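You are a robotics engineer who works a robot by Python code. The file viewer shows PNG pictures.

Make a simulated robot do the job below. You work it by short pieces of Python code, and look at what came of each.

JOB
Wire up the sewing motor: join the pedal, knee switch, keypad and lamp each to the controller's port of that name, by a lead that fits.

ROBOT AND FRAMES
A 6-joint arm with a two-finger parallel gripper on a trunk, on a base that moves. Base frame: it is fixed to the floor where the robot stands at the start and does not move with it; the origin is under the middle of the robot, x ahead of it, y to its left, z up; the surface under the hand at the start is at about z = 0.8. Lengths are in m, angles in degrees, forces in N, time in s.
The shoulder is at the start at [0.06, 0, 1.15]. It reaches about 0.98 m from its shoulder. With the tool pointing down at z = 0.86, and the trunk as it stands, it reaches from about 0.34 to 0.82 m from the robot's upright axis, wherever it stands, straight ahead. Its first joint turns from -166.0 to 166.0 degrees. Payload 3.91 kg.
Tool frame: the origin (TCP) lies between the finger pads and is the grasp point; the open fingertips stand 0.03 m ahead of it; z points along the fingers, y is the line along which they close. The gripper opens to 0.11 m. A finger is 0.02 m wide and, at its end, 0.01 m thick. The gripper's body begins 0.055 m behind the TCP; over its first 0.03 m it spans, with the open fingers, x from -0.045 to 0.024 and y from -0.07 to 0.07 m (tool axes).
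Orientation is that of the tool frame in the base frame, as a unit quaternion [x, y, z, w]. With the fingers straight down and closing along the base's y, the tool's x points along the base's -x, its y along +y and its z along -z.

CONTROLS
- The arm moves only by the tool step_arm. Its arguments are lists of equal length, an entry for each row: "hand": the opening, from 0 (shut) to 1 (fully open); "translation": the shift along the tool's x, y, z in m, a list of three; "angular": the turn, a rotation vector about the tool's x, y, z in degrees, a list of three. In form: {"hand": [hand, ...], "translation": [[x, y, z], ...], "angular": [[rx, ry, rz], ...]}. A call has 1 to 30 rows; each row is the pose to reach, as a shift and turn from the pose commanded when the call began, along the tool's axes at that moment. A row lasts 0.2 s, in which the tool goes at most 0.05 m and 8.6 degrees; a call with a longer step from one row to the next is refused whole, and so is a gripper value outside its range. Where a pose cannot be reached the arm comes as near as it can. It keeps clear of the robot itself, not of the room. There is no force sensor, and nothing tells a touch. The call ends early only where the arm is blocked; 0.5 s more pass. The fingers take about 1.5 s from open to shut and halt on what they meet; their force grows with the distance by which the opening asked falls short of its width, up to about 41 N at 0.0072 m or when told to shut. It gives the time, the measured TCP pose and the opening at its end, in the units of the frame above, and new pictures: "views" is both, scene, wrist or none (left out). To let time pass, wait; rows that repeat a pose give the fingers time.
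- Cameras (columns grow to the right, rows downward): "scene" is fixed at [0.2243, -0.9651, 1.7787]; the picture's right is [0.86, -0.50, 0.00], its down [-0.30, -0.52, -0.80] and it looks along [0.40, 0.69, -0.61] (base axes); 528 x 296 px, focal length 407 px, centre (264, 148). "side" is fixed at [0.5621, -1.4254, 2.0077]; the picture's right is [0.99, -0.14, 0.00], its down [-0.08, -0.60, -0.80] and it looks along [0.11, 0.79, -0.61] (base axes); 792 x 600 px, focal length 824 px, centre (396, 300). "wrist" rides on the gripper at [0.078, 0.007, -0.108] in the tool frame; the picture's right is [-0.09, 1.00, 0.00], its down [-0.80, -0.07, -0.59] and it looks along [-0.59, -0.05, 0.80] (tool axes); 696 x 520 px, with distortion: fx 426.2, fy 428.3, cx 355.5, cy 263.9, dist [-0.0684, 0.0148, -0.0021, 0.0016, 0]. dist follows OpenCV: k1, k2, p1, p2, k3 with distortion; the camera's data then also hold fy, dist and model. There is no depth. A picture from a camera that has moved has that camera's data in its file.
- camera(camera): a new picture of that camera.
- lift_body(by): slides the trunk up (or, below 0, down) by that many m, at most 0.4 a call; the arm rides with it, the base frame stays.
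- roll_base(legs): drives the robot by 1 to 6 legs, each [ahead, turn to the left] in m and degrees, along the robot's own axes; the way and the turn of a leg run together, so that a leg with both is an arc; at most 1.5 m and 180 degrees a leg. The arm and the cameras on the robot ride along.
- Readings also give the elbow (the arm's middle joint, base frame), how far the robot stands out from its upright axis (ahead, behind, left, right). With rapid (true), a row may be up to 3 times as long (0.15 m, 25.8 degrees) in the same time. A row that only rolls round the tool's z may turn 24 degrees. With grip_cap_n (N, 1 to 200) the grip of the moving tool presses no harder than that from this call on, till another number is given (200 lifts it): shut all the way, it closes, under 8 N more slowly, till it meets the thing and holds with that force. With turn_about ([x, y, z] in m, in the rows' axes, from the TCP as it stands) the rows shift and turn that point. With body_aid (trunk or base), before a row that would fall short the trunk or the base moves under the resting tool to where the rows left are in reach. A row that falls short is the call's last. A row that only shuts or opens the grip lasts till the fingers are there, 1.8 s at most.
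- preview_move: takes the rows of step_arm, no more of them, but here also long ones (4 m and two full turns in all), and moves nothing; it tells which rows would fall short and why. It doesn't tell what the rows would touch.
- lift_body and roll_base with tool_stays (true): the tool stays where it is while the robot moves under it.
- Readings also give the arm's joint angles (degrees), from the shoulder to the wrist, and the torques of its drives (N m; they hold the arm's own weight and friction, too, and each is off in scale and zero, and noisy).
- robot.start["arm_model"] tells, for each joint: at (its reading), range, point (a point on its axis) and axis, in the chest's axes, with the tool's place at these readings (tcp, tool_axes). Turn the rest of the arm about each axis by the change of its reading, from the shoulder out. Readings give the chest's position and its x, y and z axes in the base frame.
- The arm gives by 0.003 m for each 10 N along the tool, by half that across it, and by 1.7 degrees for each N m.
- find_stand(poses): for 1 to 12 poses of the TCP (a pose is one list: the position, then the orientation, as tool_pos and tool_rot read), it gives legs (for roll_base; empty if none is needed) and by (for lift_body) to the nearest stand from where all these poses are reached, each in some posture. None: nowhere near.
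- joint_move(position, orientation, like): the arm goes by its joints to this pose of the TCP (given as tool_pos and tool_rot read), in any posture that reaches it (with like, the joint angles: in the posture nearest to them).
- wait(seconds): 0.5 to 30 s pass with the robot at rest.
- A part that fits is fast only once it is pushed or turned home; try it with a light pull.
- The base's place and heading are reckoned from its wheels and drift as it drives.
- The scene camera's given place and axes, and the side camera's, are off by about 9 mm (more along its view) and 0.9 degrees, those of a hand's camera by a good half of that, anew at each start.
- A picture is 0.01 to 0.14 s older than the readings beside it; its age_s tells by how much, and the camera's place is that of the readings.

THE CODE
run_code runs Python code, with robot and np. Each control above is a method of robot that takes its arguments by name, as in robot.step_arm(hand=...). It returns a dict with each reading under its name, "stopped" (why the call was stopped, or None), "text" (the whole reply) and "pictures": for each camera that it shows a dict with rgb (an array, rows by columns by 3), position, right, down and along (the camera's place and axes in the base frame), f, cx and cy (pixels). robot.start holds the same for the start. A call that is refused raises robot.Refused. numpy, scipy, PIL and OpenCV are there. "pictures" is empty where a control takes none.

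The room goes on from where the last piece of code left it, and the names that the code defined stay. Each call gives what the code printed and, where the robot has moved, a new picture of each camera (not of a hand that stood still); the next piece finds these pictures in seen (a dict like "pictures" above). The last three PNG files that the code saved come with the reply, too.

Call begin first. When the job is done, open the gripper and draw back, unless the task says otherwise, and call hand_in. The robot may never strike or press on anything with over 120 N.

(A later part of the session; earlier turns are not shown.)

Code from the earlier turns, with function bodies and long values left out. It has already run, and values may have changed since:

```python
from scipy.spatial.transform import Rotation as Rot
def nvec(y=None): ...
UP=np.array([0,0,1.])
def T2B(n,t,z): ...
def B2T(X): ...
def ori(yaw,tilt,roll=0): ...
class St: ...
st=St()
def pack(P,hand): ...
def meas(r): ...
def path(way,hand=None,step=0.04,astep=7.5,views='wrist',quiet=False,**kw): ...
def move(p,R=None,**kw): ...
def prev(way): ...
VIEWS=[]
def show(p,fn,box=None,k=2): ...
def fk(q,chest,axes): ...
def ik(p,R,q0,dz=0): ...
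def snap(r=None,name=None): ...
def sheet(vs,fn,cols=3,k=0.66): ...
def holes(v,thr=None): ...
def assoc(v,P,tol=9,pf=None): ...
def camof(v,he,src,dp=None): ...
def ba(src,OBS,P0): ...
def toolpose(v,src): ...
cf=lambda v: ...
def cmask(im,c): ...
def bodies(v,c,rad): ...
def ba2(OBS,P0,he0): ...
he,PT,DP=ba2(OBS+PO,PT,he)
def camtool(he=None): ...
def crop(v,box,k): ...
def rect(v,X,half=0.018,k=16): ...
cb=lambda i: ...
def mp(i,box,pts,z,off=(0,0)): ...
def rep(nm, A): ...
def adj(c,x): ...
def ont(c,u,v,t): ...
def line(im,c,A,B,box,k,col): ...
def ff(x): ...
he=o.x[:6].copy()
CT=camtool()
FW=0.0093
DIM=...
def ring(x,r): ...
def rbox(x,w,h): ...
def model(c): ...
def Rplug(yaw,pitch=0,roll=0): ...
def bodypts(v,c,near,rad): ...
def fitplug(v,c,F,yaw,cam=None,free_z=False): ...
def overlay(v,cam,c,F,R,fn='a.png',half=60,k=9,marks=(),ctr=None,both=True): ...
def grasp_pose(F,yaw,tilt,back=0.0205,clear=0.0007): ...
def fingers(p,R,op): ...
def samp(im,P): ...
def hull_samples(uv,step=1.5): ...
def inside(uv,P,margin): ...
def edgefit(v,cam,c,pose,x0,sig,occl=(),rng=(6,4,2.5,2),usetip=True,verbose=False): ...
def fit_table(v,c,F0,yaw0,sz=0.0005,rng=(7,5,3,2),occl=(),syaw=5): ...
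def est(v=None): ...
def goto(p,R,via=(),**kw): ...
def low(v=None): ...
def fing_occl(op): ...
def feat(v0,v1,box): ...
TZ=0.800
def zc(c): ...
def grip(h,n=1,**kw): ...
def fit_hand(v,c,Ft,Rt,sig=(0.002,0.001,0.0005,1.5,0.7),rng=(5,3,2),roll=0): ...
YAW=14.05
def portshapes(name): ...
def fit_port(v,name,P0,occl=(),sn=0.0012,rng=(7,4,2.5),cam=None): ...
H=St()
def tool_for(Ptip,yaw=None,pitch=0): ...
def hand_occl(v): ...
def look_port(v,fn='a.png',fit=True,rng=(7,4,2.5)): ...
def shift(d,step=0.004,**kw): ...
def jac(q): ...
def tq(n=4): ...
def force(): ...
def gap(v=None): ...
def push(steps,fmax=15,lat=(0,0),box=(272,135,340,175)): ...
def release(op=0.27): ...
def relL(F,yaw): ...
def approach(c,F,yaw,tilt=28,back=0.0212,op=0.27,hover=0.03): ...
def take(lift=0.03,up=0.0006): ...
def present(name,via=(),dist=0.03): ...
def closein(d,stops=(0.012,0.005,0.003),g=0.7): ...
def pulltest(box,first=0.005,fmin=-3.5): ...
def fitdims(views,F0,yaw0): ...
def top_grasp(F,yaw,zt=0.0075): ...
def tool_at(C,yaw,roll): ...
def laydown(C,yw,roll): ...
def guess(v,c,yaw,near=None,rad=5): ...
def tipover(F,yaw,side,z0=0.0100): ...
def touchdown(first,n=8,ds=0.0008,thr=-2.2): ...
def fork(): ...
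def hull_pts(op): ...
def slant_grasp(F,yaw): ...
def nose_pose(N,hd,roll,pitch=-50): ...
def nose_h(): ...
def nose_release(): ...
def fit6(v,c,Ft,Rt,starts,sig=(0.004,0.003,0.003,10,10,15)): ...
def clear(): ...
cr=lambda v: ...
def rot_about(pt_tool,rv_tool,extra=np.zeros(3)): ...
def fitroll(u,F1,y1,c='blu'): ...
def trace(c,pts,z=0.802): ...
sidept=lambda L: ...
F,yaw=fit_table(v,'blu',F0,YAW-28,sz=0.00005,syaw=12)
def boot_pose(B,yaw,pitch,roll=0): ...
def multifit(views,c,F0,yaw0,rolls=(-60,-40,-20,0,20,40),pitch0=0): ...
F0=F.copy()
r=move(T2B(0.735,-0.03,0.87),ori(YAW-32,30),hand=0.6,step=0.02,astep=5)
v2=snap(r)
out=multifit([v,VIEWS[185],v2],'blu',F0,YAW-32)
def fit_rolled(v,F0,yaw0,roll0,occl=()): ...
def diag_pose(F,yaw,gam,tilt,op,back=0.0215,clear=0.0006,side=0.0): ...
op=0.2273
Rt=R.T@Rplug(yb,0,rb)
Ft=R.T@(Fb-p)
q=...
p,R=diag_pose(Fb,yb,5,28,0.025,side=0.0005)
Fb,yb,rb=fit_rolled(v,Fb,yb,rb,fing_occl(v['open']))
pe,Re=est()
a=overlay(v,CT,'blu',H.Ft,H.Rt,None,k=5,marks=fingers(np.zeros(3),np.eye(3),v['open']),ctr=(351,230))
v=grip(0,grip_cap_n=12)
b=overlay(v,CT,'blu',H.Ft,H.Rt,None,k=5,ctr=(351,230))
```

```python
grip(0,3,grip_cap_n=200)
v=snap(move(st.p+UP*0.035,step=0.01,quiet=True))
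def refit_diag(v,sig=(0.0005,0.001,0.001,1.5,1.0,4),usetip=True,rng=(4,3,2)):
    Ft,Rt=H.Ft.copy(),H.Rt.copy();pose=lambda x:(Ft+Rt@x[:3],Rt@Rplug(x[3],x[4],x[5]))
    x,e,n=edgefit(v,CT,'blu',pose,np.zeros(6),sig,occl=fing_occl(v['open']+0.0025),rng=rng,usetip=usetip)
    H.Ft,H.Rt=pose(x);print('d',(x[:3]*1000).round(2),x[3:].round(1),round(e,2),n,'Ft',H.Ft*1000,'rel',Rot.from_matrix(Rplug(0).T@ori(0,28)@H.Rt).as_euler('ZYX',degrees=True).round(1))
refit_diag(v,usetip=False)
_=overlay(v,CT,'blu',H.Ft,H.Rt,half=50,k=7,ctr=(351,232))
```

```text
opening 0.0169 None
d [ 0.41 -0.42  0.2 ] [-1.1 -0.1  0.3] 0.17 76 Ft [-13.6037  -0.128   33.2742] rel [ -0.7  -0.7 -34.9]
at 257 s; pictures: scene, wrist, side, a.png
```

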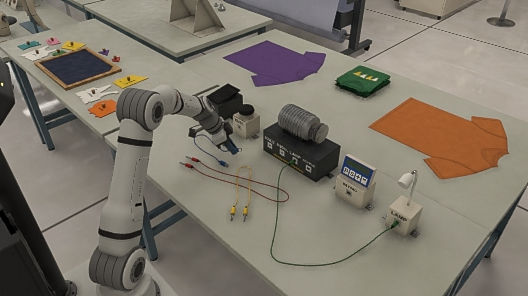

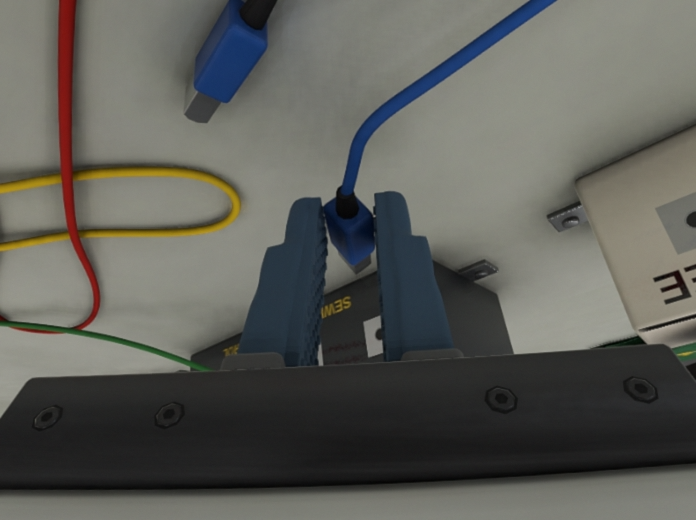

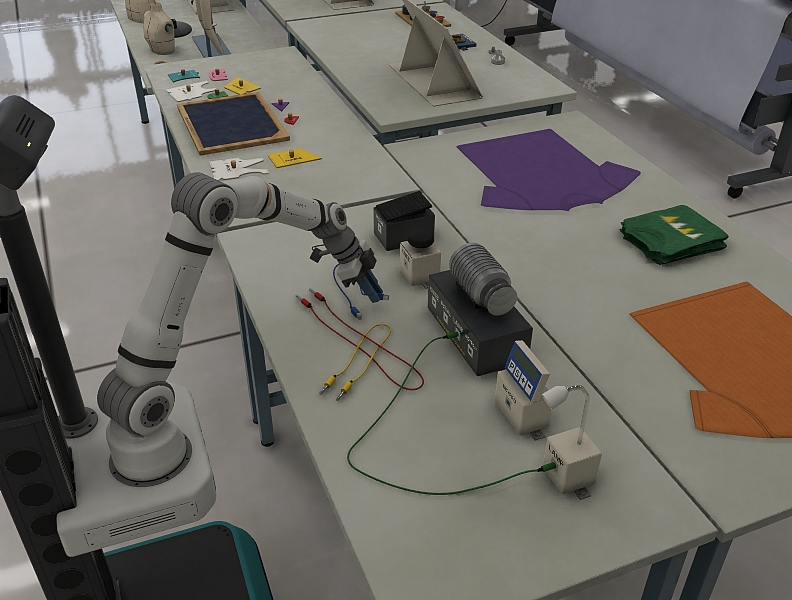

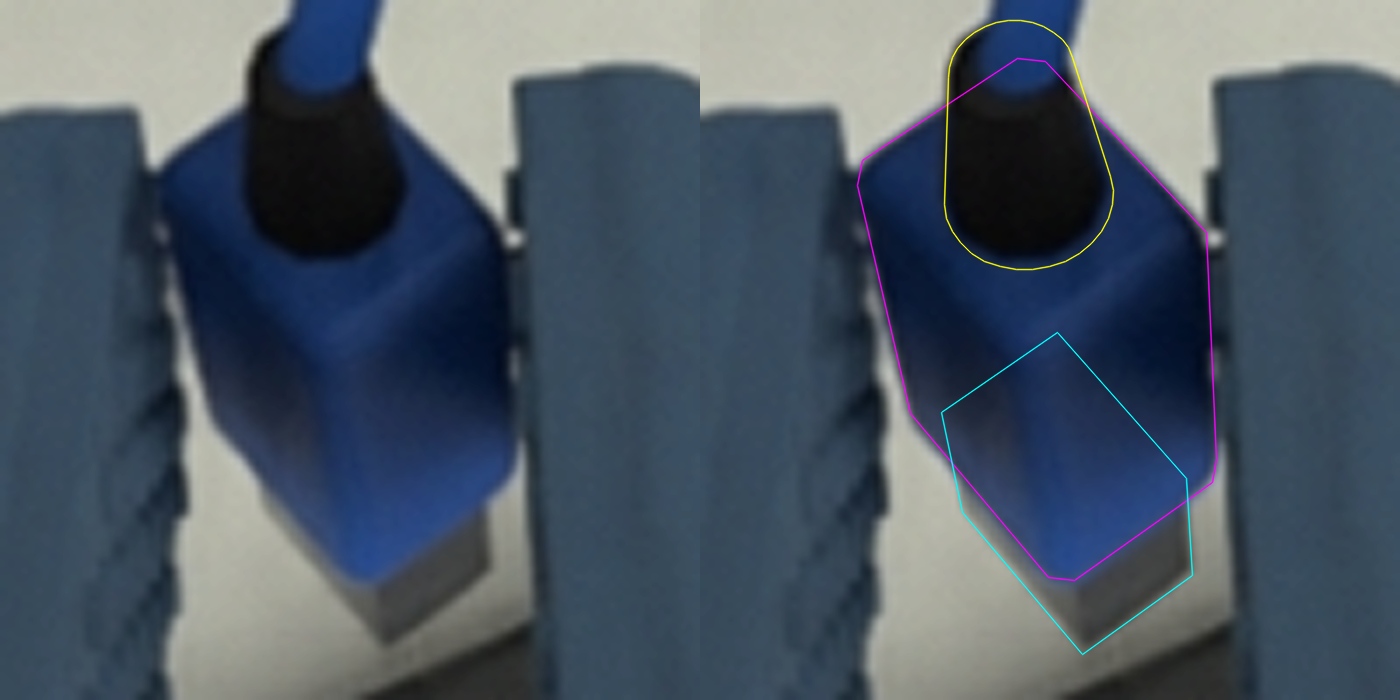

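```python
H.roll=-90
def tool_for(Ptip,yaw=None,pitch=0,roll=None):
    R=Rplug(YAW if yaw is None else yaw,pitch,H.roll if roll is None else roll)@H.Rt.T
    return Ptip-R@(H.Ft+H.Rt[:,0]*DIM[H.c]['tip']),R
H.port='cKEY';H.P=PT['cKEY'].copy()
way=[tool_for(T2B(0.77,-0.12,0.885),YAW-30,0,-45),tool_for(T2B(0.77,-0.22,0.90),YAW-20,0,-70),tool_for(T2B(0.785,-0.30,0.89),YAW-5,0,-90)]
v=goto(*way[-1],via=way[:-1],step=0.015,astep=4)
refit_diag(v,usetip=False)
_=overlay(v,CT,'blu',H.Ft,H.Rt,half=50,k=7,ctr=(351,232))
sd=robot.camera(camera='side')['pictures']['side'];show(sd,'b.png',(290,230,500,420),5)
```

```text
at [ 0.7429 -0.2765  0.9056] err mm [-1.2524  0.2045  2.522 ] deg [-0.13  0.05 -0.1 ] open 0.0169 q [-15.9, 27.2, 0.0, 106.5, -73.7, 60.7, 53.0]
d [-1.86 -1.3   0.96] [-0.8 -0.3 -4.8] 0.31 67 Ft [-12.6533  -0.6214  31.0548] rel [ -1.6  -0.9 -39.6]
at 262 s; pictures: scene, wrist, side, a.png, b.png
```

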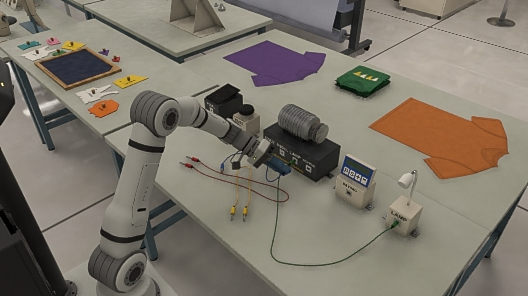

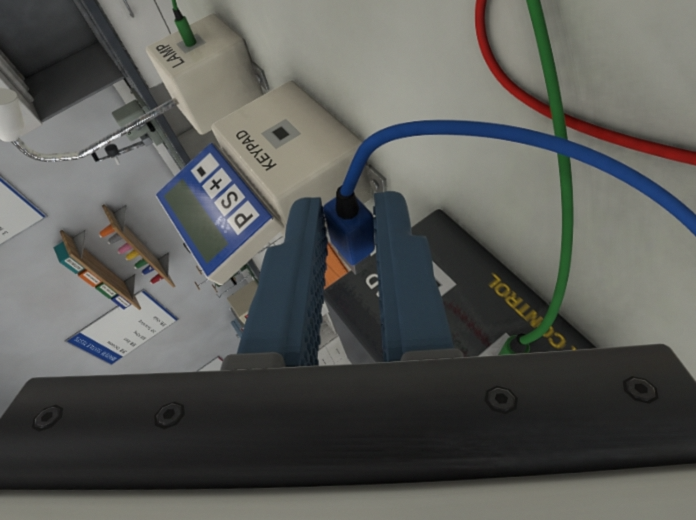

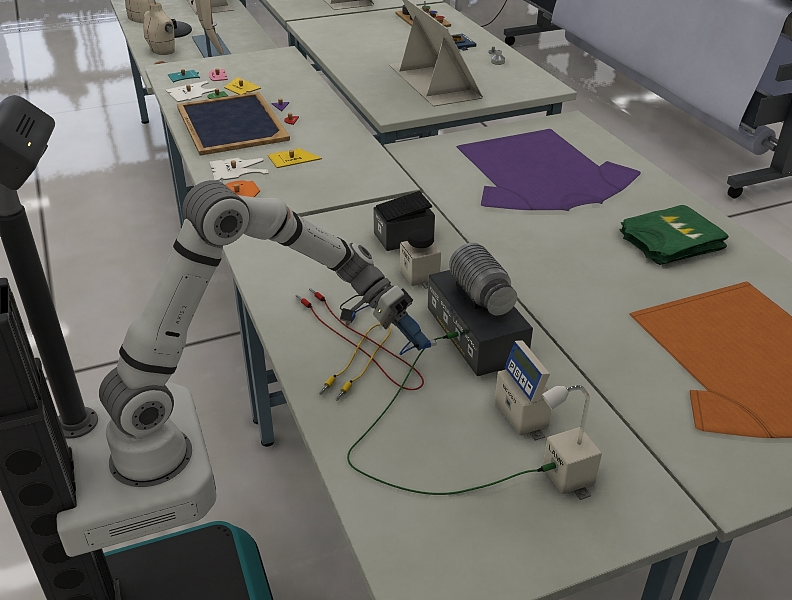

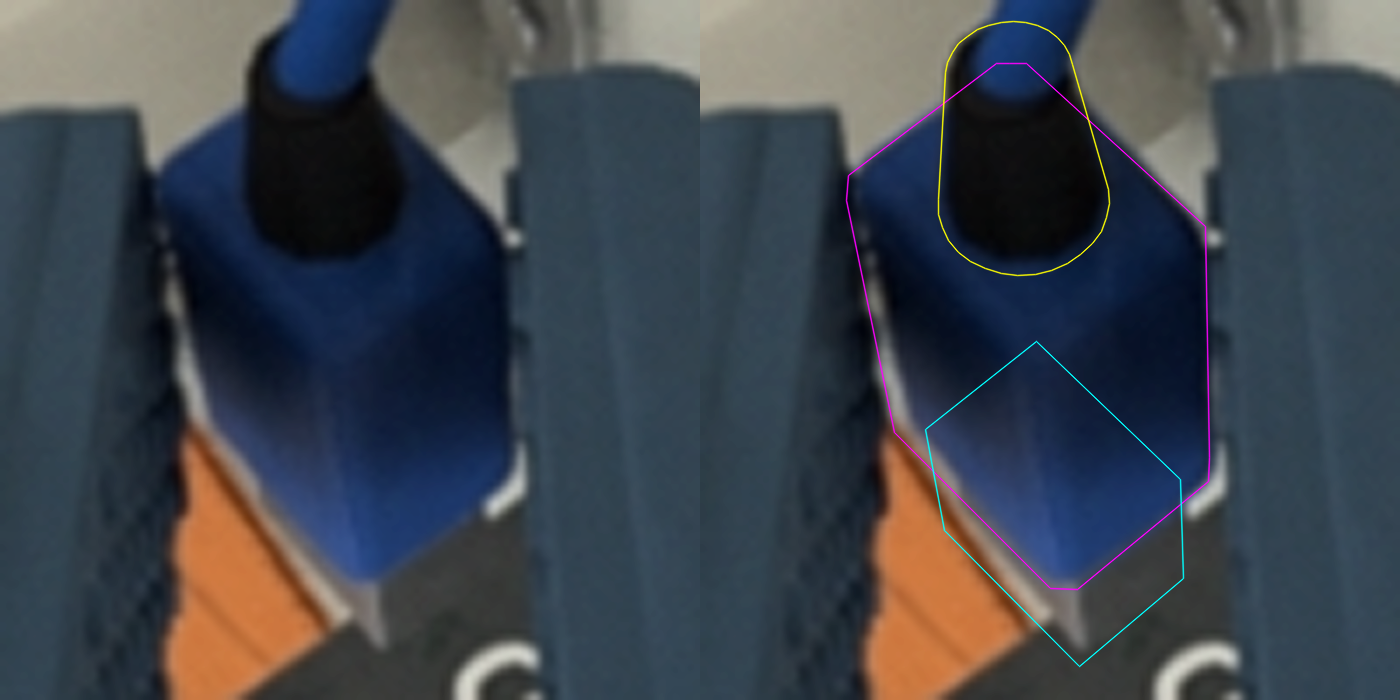

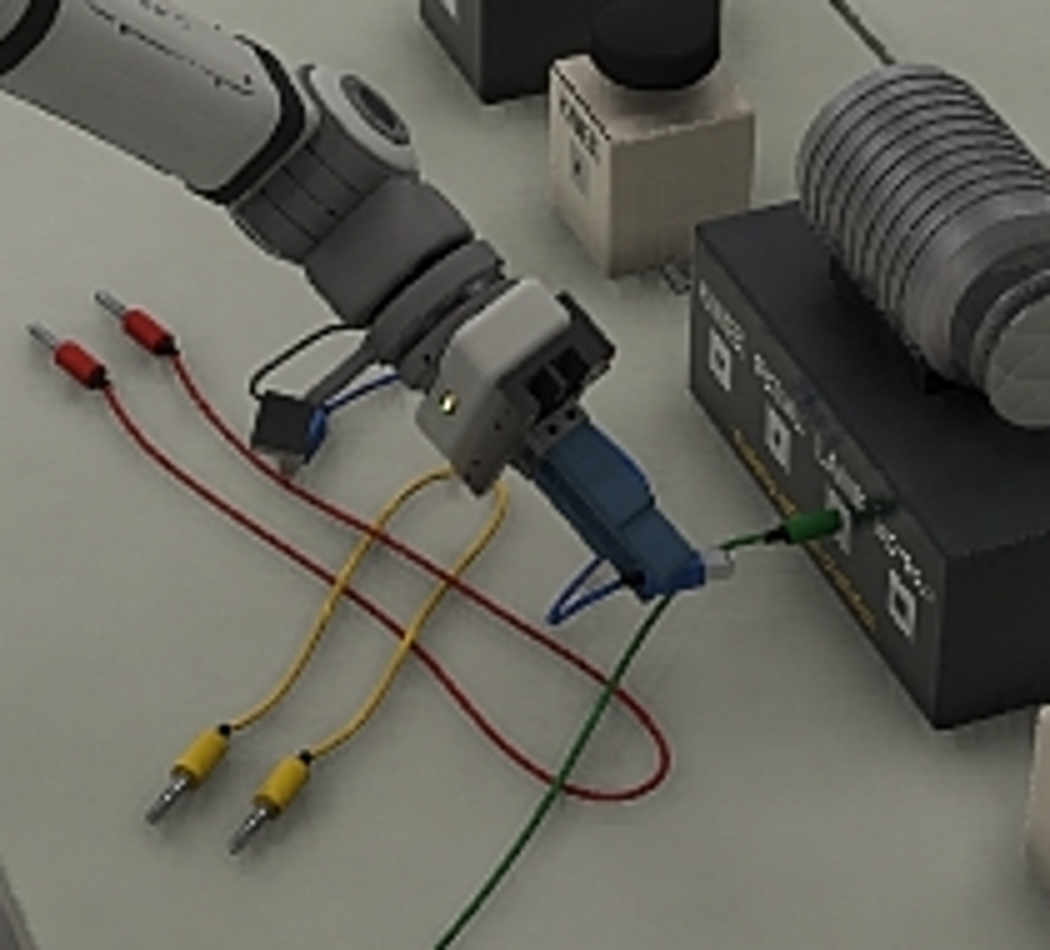

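```python
H.Ft=np.array([-13.6037,-0.128,33.2742])/1000;H.Rt=ori(0,28).T@Rplug(0)@Rot.from_euler('ZYX',[-0.3,-0.5,-34.9],degrees=True).as_matrix()
v=goto(*tool_for(H.P-nvec()*0.03),via=[tool_for(H.P-nvec()*0.04+UP*0.02)],step=0.01,astep=4);print(clear())
Pp,d=look_port(v)
sd=robot.camera(camera='side')['pictures']['side'];show(sd,'b.png',(330,260,500,400),6)
```

```text
at [ 0.7906 -0.283   0.8571] err mm [-3.1248 -0.5847  2.0681] deg [-0.13 -0.01  0.01] open 0.0169 q [-13.5, 34.9, 0.0, 102.5, -81.2, 54.7, 56.8]
(np.float64(0.0211), np.float64(0.0221))
port [ 0.8639 -0.3024  0.8449] res 0.13 203 | port-tip (ahead,left,up) mm [31.67 -0.2   1.38] ang [  0.2  -0.1 -89.9] tq [-0.05, -25.6, 0.35, -8.86, -0.83, 0.38, 0.12]
at 264 s; pictures: scene, wrist, side, a.png, b.png
```

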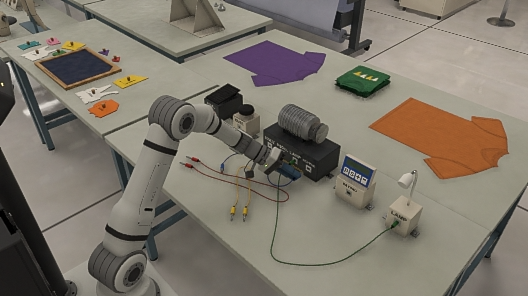

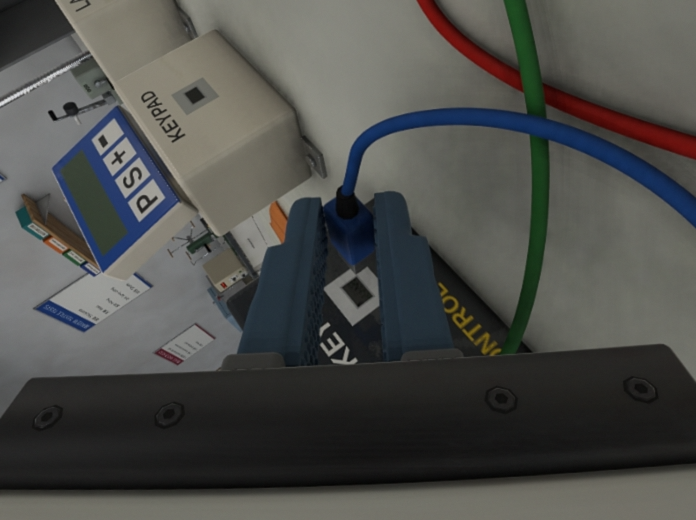

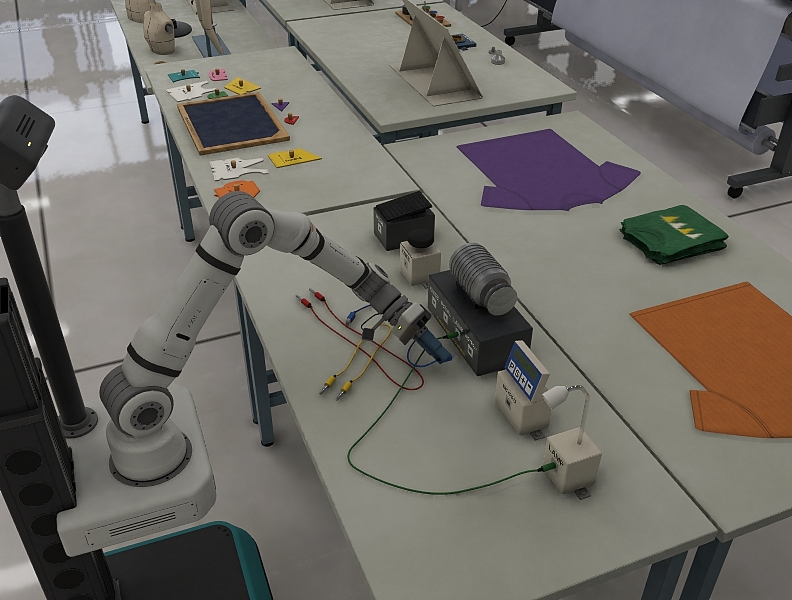

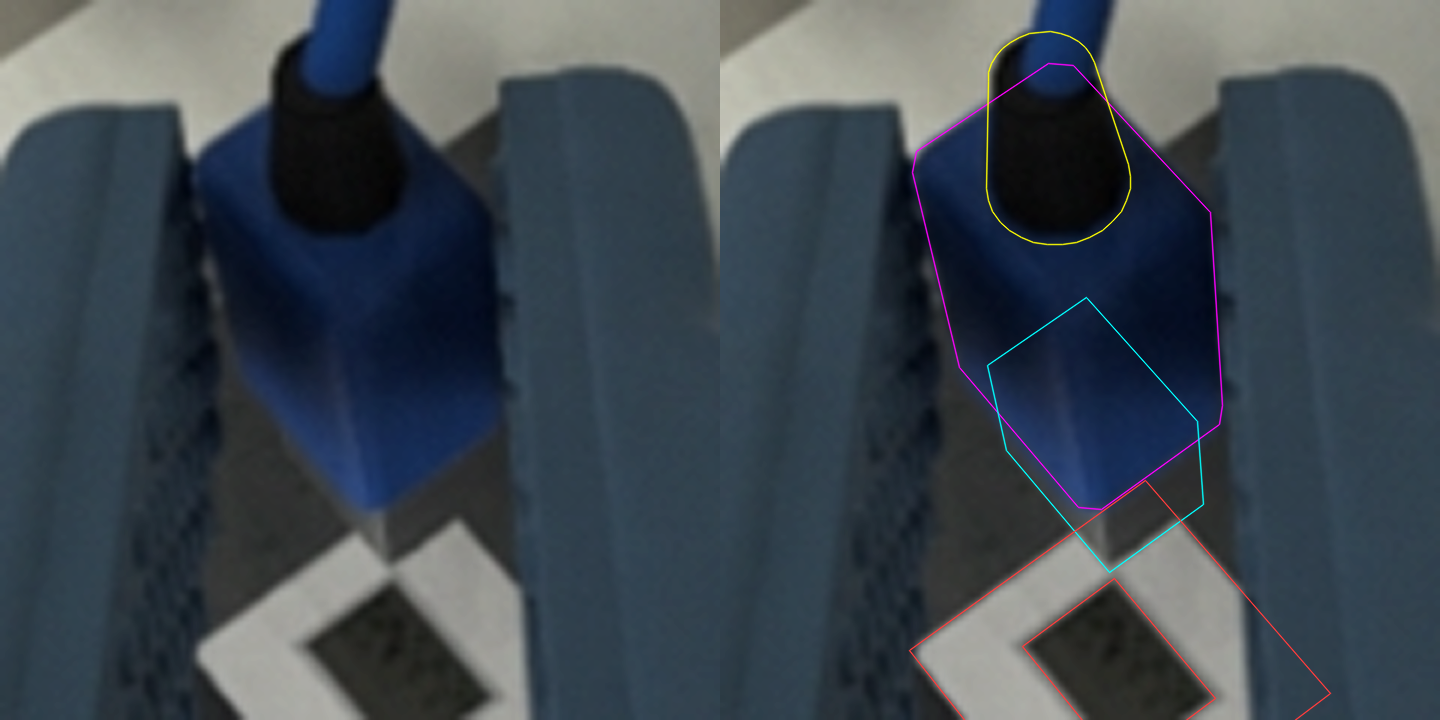

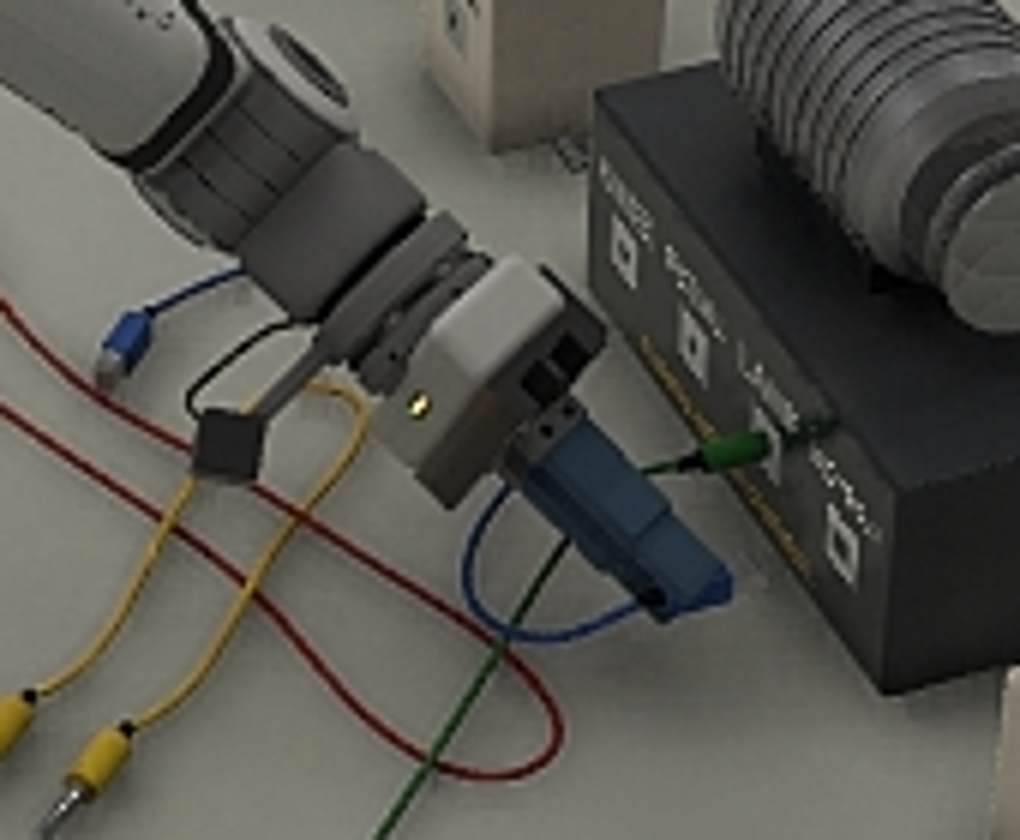

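```python
d=closein(d,stops=(0.012,0.004))
```

```text
port [ 0.8626 -0.3024  0.8452] res 0.18 145 | port-tip (ahead,left,up) mm [10.78 -0.42  0.05] ang [  0.2  -0.2 -89.9] tq [-0.12, -26.5, 0.21, -8.73, -1.0, 0.41, 0.21]
port [ 0.8637 -0.3026  0.8447] res 0.25 132 | port-tip (ahead,left,up) mm [ 3.51 -0.3  -0.37] ang [  0.2  -0.2 -89.9] tq [0.3, -27.13, 0.24, -8.89, -1.04, 0.34, 0.24]
at 266 s; pictures: scene, wrist, side, a.png
```

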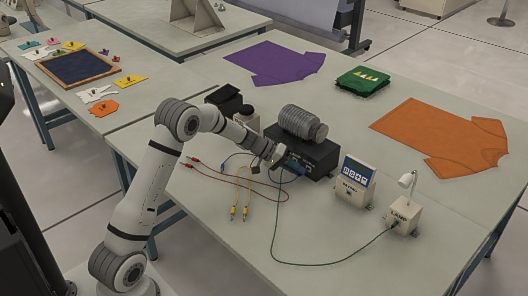

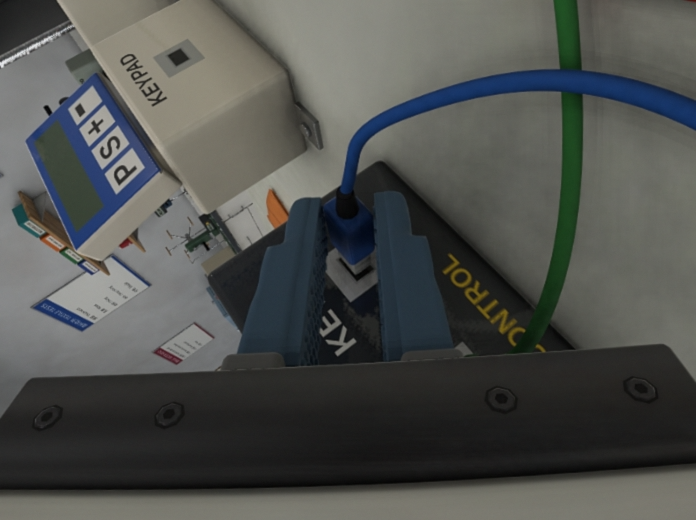

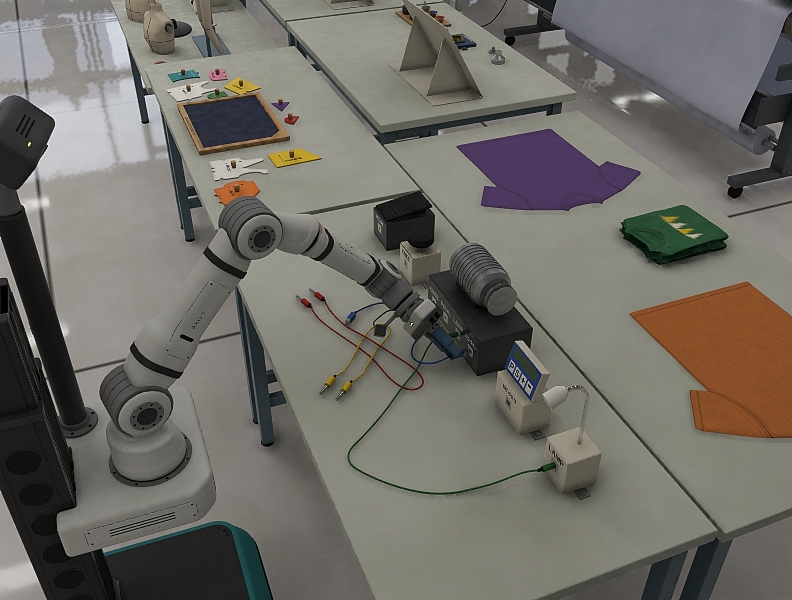

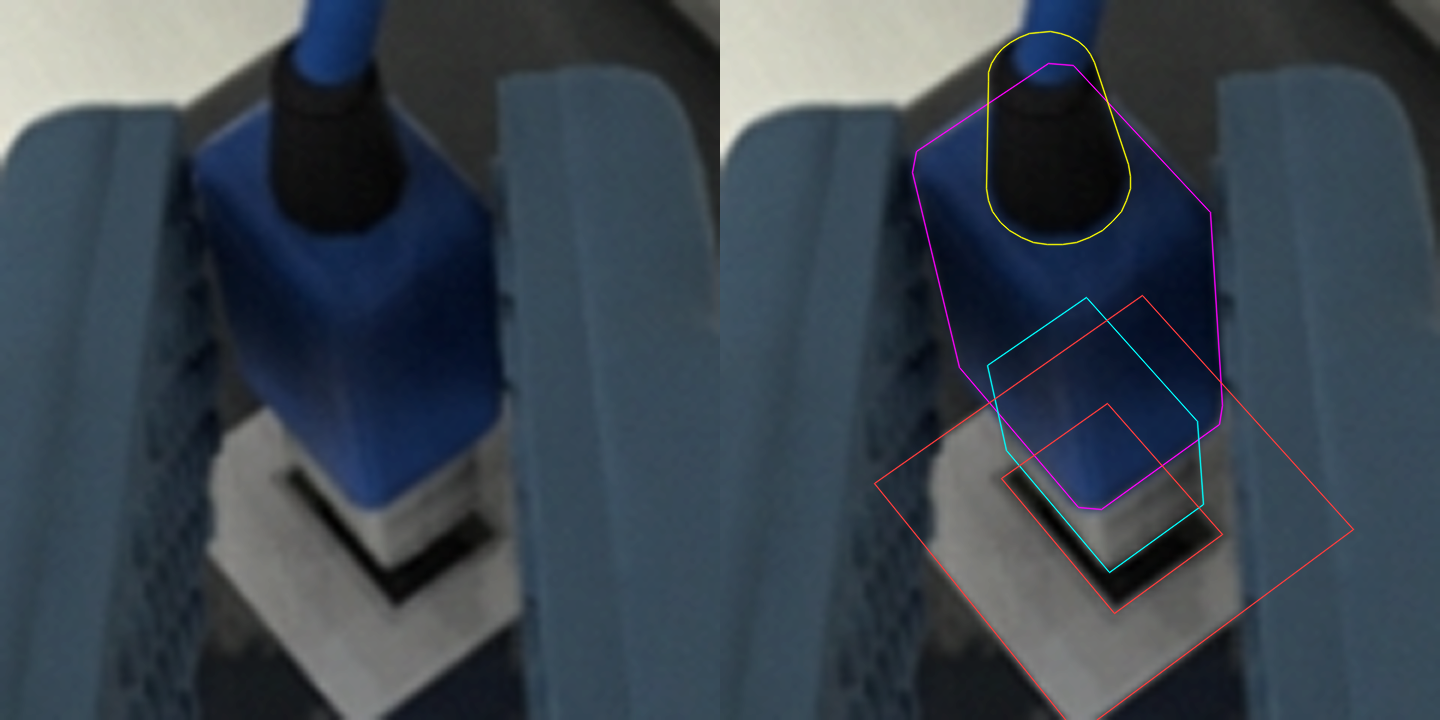

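```python
def push(steps,fmax=15,lat=(0,0),box=(272,135,340,175)):
    ims=[];tot=np.zeros(2);box=np.array(box)
    for i,s_ in enumerate(steps):
        v0=VIEWS[-1];v=shift([s_,*(lat if i==0 else (0,0))],step=0.002);f=force()
        o=tot.round().astype(int)
        try: tot=tot+feat(v0,v,tuple(int(x) for x in box+np.r_[o,o]))
        except Exception as e: print('track lost')
        print('cmd in',round((st.p-H.p0)@nvec()*1000,1),'gap',(gap()*1000).round(1),'force',f.round(1),'open',v['open'],'px',tot.round(2))
        ims.append(np.clip(crop(v,(290,170,420,310),3.2)*1.3,0,255).astype(np.uint8))
        if abs(f[0])>fmax: break
    o=tot.round().astype(int);H.box=tuple(int(x) for x in box+np.r_[o,o])
    sheet(ims,'a.png',3,1);return v
v=push([0.003,0.002,0.002,0.003,0.003,0.002],fmax=9,lat=(-0.0002,-0.0003),box=(440,250,505,320))
```

```text
cmd in 3.0 gap [-0.6  0.3 -0.3] force [ 2.4 -0.3 -1. ] open 0.0169 px [ 1.7  -1.75]
cmd in 5.0 gap [-2.2 -0.6  0.3] force [ 1.6 -0.1 -1.6] open 0.0168 px [ 0.39 -4.49]
cmd in 7.0 gap [-3.3 -0.9 -0.5] force [ 2.7  0.4 -1.4] open 0.0168 px [ 1.8  -5.53]
cmd in 10.0 gap [-7.2 -0.1  0.2] force [ 4.7  0.5 -3.4] open 0.0168 px [ 4.53 -8.37]
cmd in 13.0 gap [-8.1 -0.9 -0.5] force [ 8.8 -1.1 -3.3] open 0.0168 px [ 5.27 -9.7 ]
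cmd in 15.0 gap [-8.9  0.   0.1] force [ 9.6 -0.8 -3.1] open 0.0168 px [  5.73 -10.27]
at 270 s; pictures: scene, wrist, side, a.png
```

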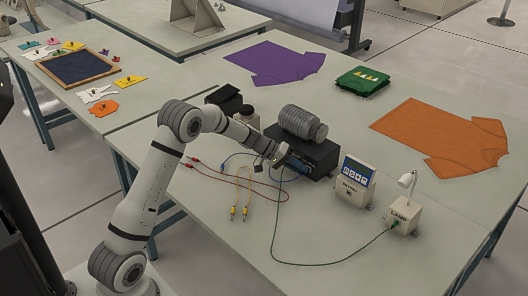

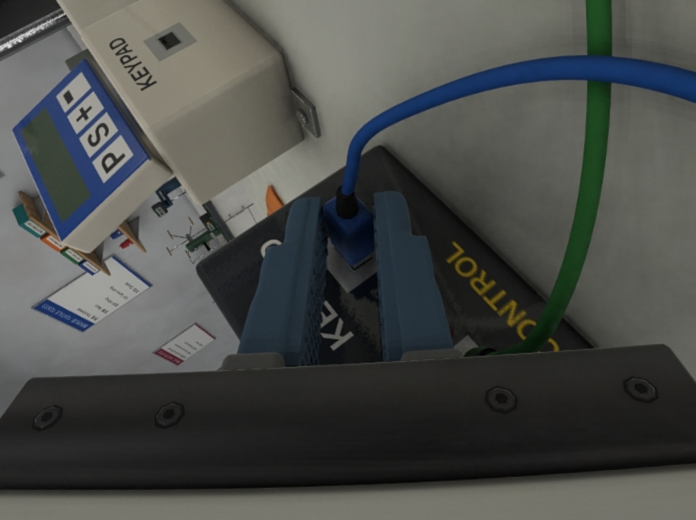

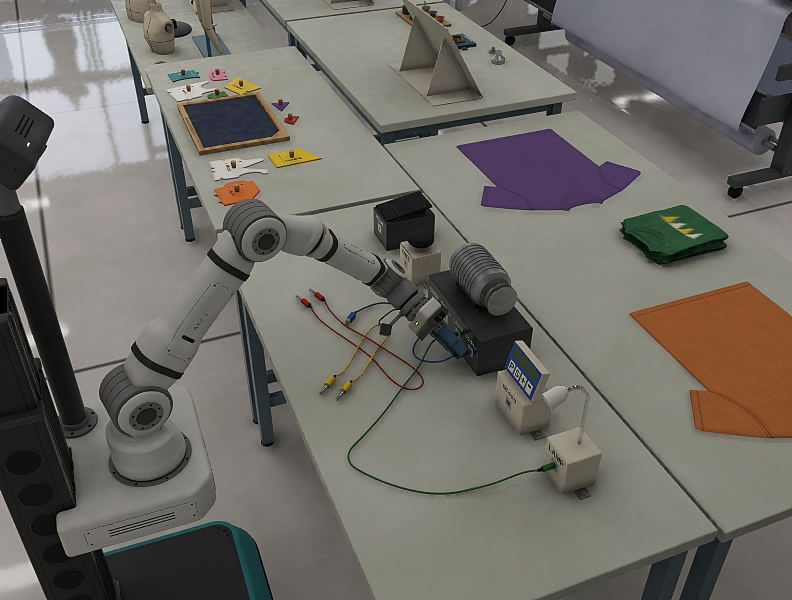

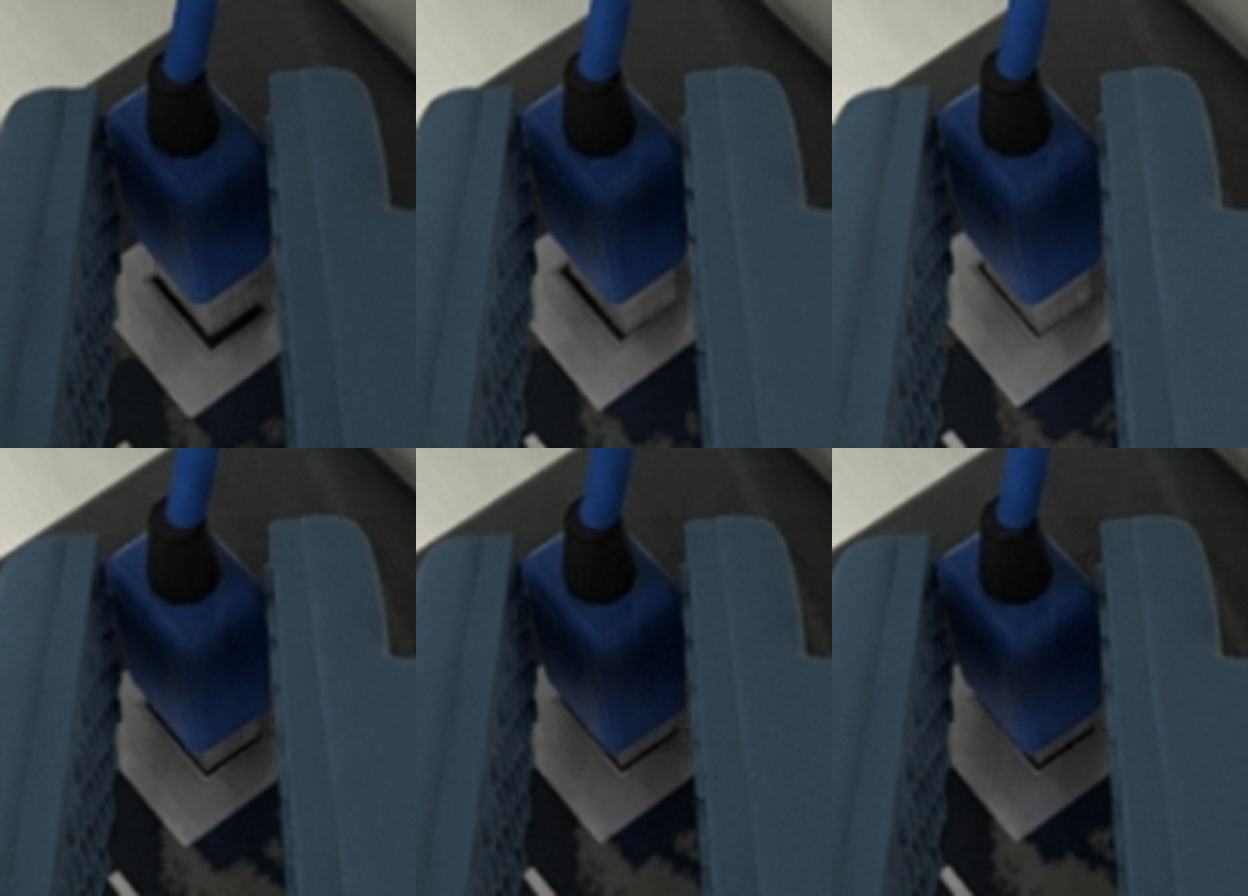

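```python
v=push([0.0015]*10,fmax=21,lat=(0,0.0006),box=H.box)
```

```text
cmd in 16.5 gap [-10.1  -0.2   0.2] force [13.7 -1.3  1. ] open 0.0168 px [ 0.83 -1.47]
cmd in 18.0 gap [-12.6  -0.2  -1.4] force [12.8 -0.6  0.7] open 0.0168 px [ 1.88 -4.14]
cmd in 19.5 gap [-13.3  -0.3   0. ] force [11.6 -0.2  1.5] open 0.0168 px [ 2.51 -5.63]
cmd in 21.0 gap [-14.   -0.2  -0.5] force [17.2  0.7 -0.1] open 0.0168 px [ 2.82 -6.32]
cmd in 22.5 gap [-13.1   0.   -0.2] force [21. -1. -0.] open 0.0168 px [ 2.85 -6.41]
at 273 s; pictures: scene, wrist, side, a.png
```

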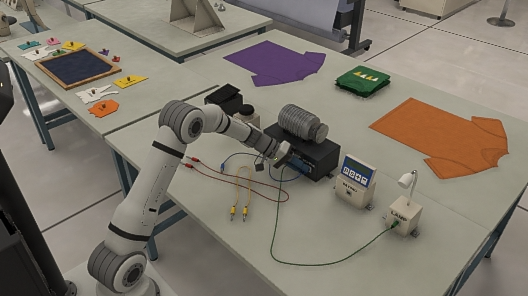

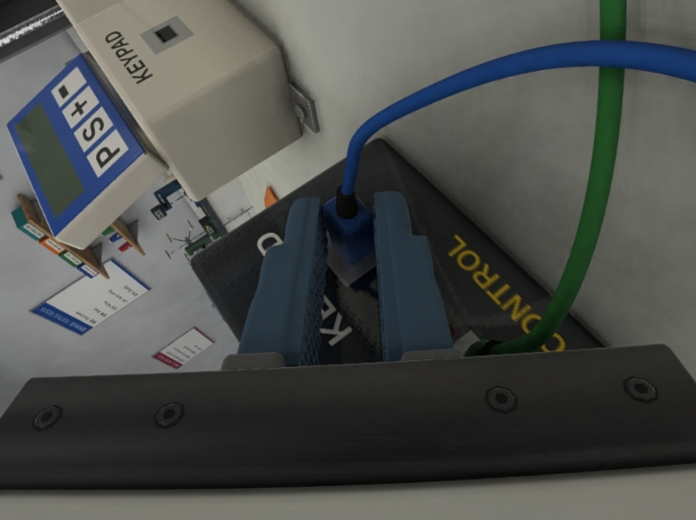

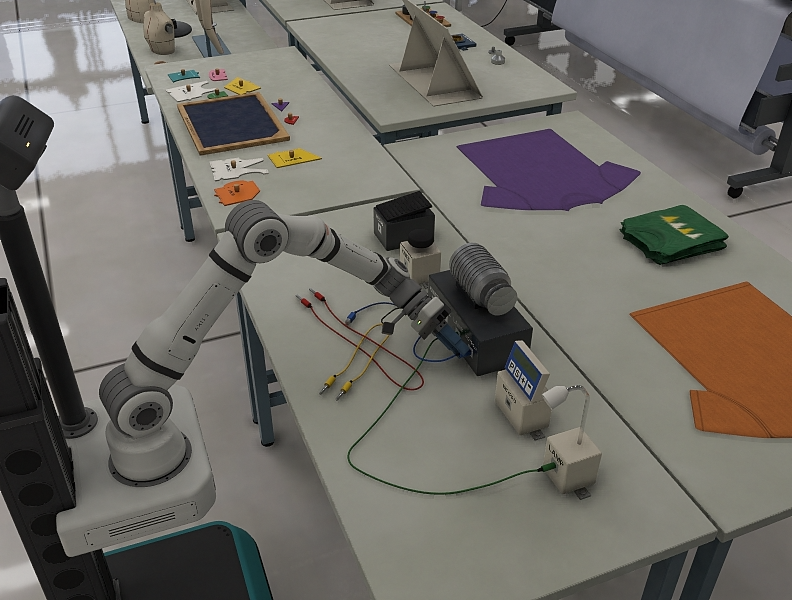

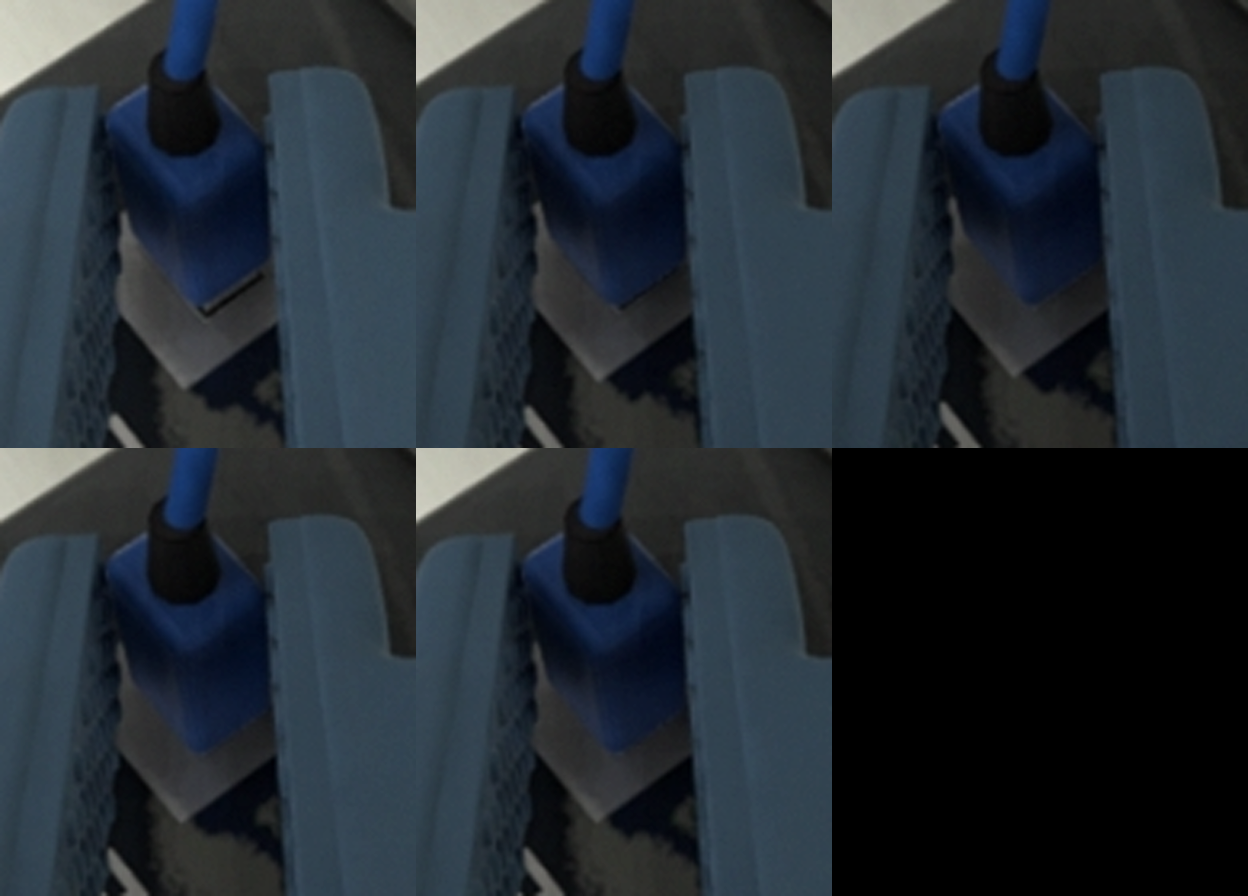

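```python
if pulltest(H.box):
    grip(0.225,2)
    v1=snap(move(st.p-st.R[:,2]*0.028-nvec()*0.002+UP*0.002,step=0.006,quiet=True))
    v2=snap(move(st.p+UP*0.05-nvec()*0.02,step=0.015,quiet=True))
    sheet([v1,v2],'a.png',2,1)
    r=path([(T2B(0.72,-0.15,0.95),ori(YAW-30,10)),(T2B(0.70,-0.03,0.90),ori(YAW-140,5))],hand=0.6,step=0.02,astep=6);v=snap(r)
```

```text
cmd 17.5 gap [-13.1  -0.3  -0.7] f [ 5.5 -0.1  1.1] px [0.05 0.12]
cmd 16.5 gap [-13.8  -0.7  -0.9] f [ 2.  -0.1  4.6] px [0.11 0.22]
cmd 15.5 gap [-13.8  -0.7  -1.2] f [-2.6  0.1  5.8] px [0.38 0.36]
cmd 14.5 gap [-13.6  -0.5  -1.3] f [-6.6 -0.1  5.8] px [0.45 0.4 ]
held | then f [0.5 0.8 5.8] [0.5  0.26]
opening 0.0245 None
at [ 0.6989 -0.0299  0.9016] err mm [-1.1091  0.1322  1.6   ] deg [-0.34  0.09 -0.35] open 0.0665 q [-24.3, 31.2, 0.0, 83.2, -1.7, 70.6, 163.9]
at 287 s; pictures: scene, wrist, side, a.png
```

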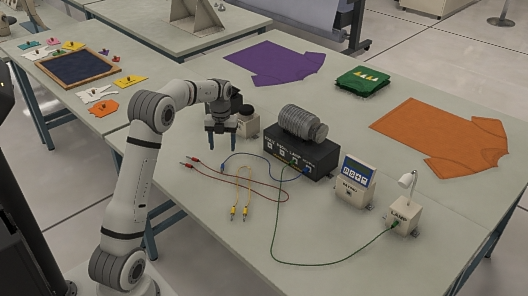

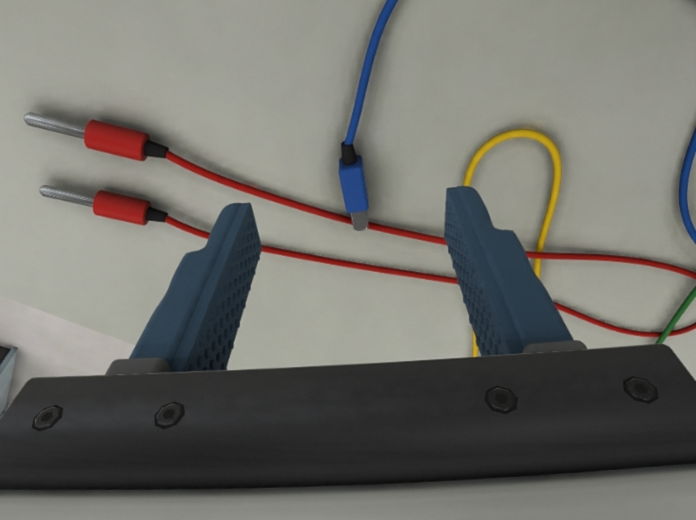

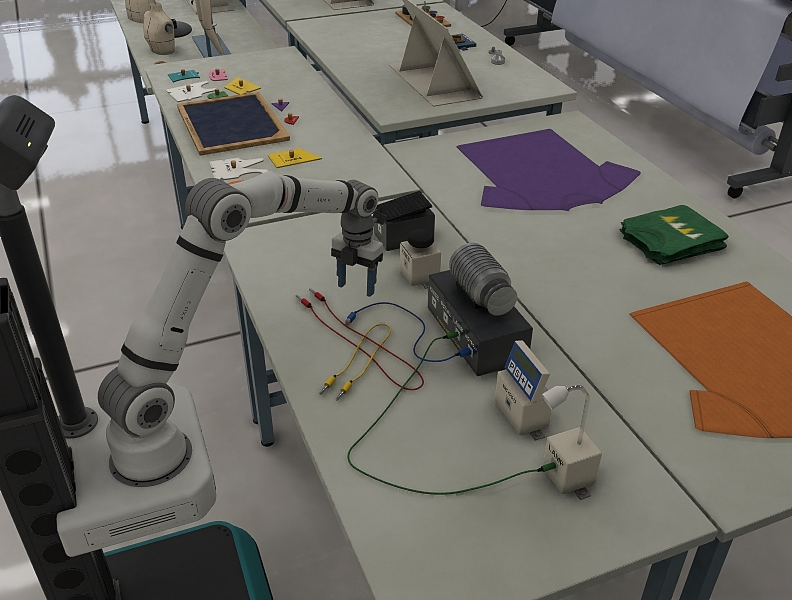

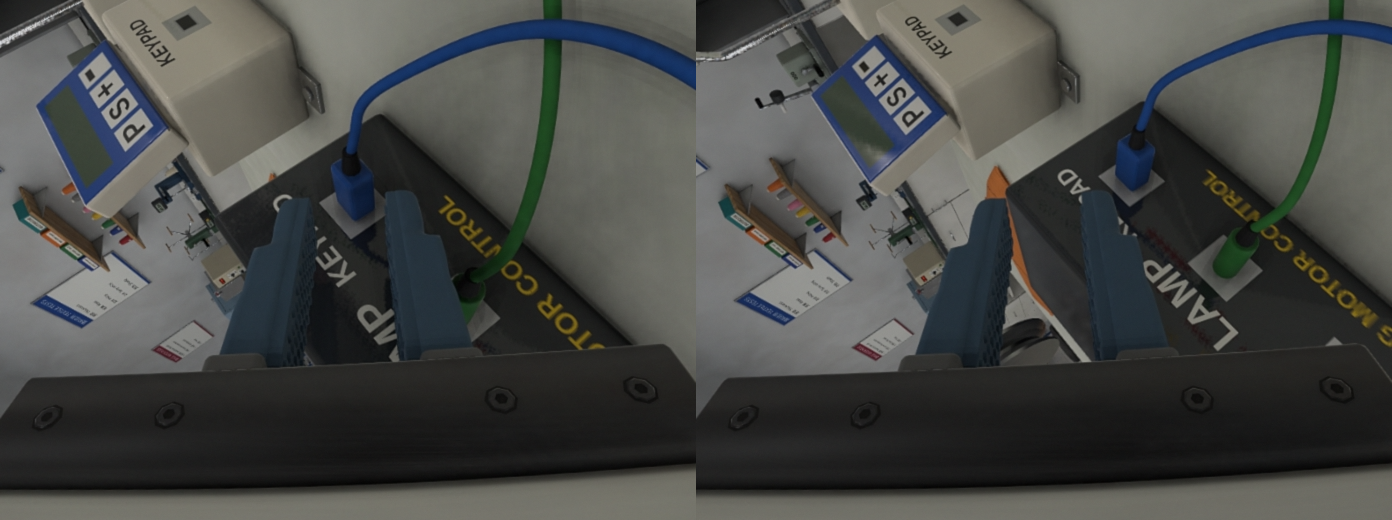

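```python
F0=guess(v,'blu',YAW-138,T2B(0.68,-0.05,0.8))
out=multifit([v],'blu',F0,YAW-138,rolls=(-20,0,20))
F,yaw=fit_table(v,'blu',F0,YAW-138,sz=0.00005,syaw=8)
print(ik(np.r_[F[:2],0.85],ori(yaw,0),st.last['joint angles']))
```

```text
224 [ 0.6691 -0.0559  0.8074] yaw -136.5 roll -0.6 pitch -0.1 0.14 75
fit: d mm [1.8275 0.8425 0.0002] yaw rel -136.1 med res 0.23 n 105 F [ 0.6691 -0.056   0.8074]
(array([-22.4032,  26.9325,   0.    ,  98.8798,  -0.0167,  54.1873, 157.348 ]), np.float64(2.5017466393008313e-15))
at 287 s; pictures: a.png
```

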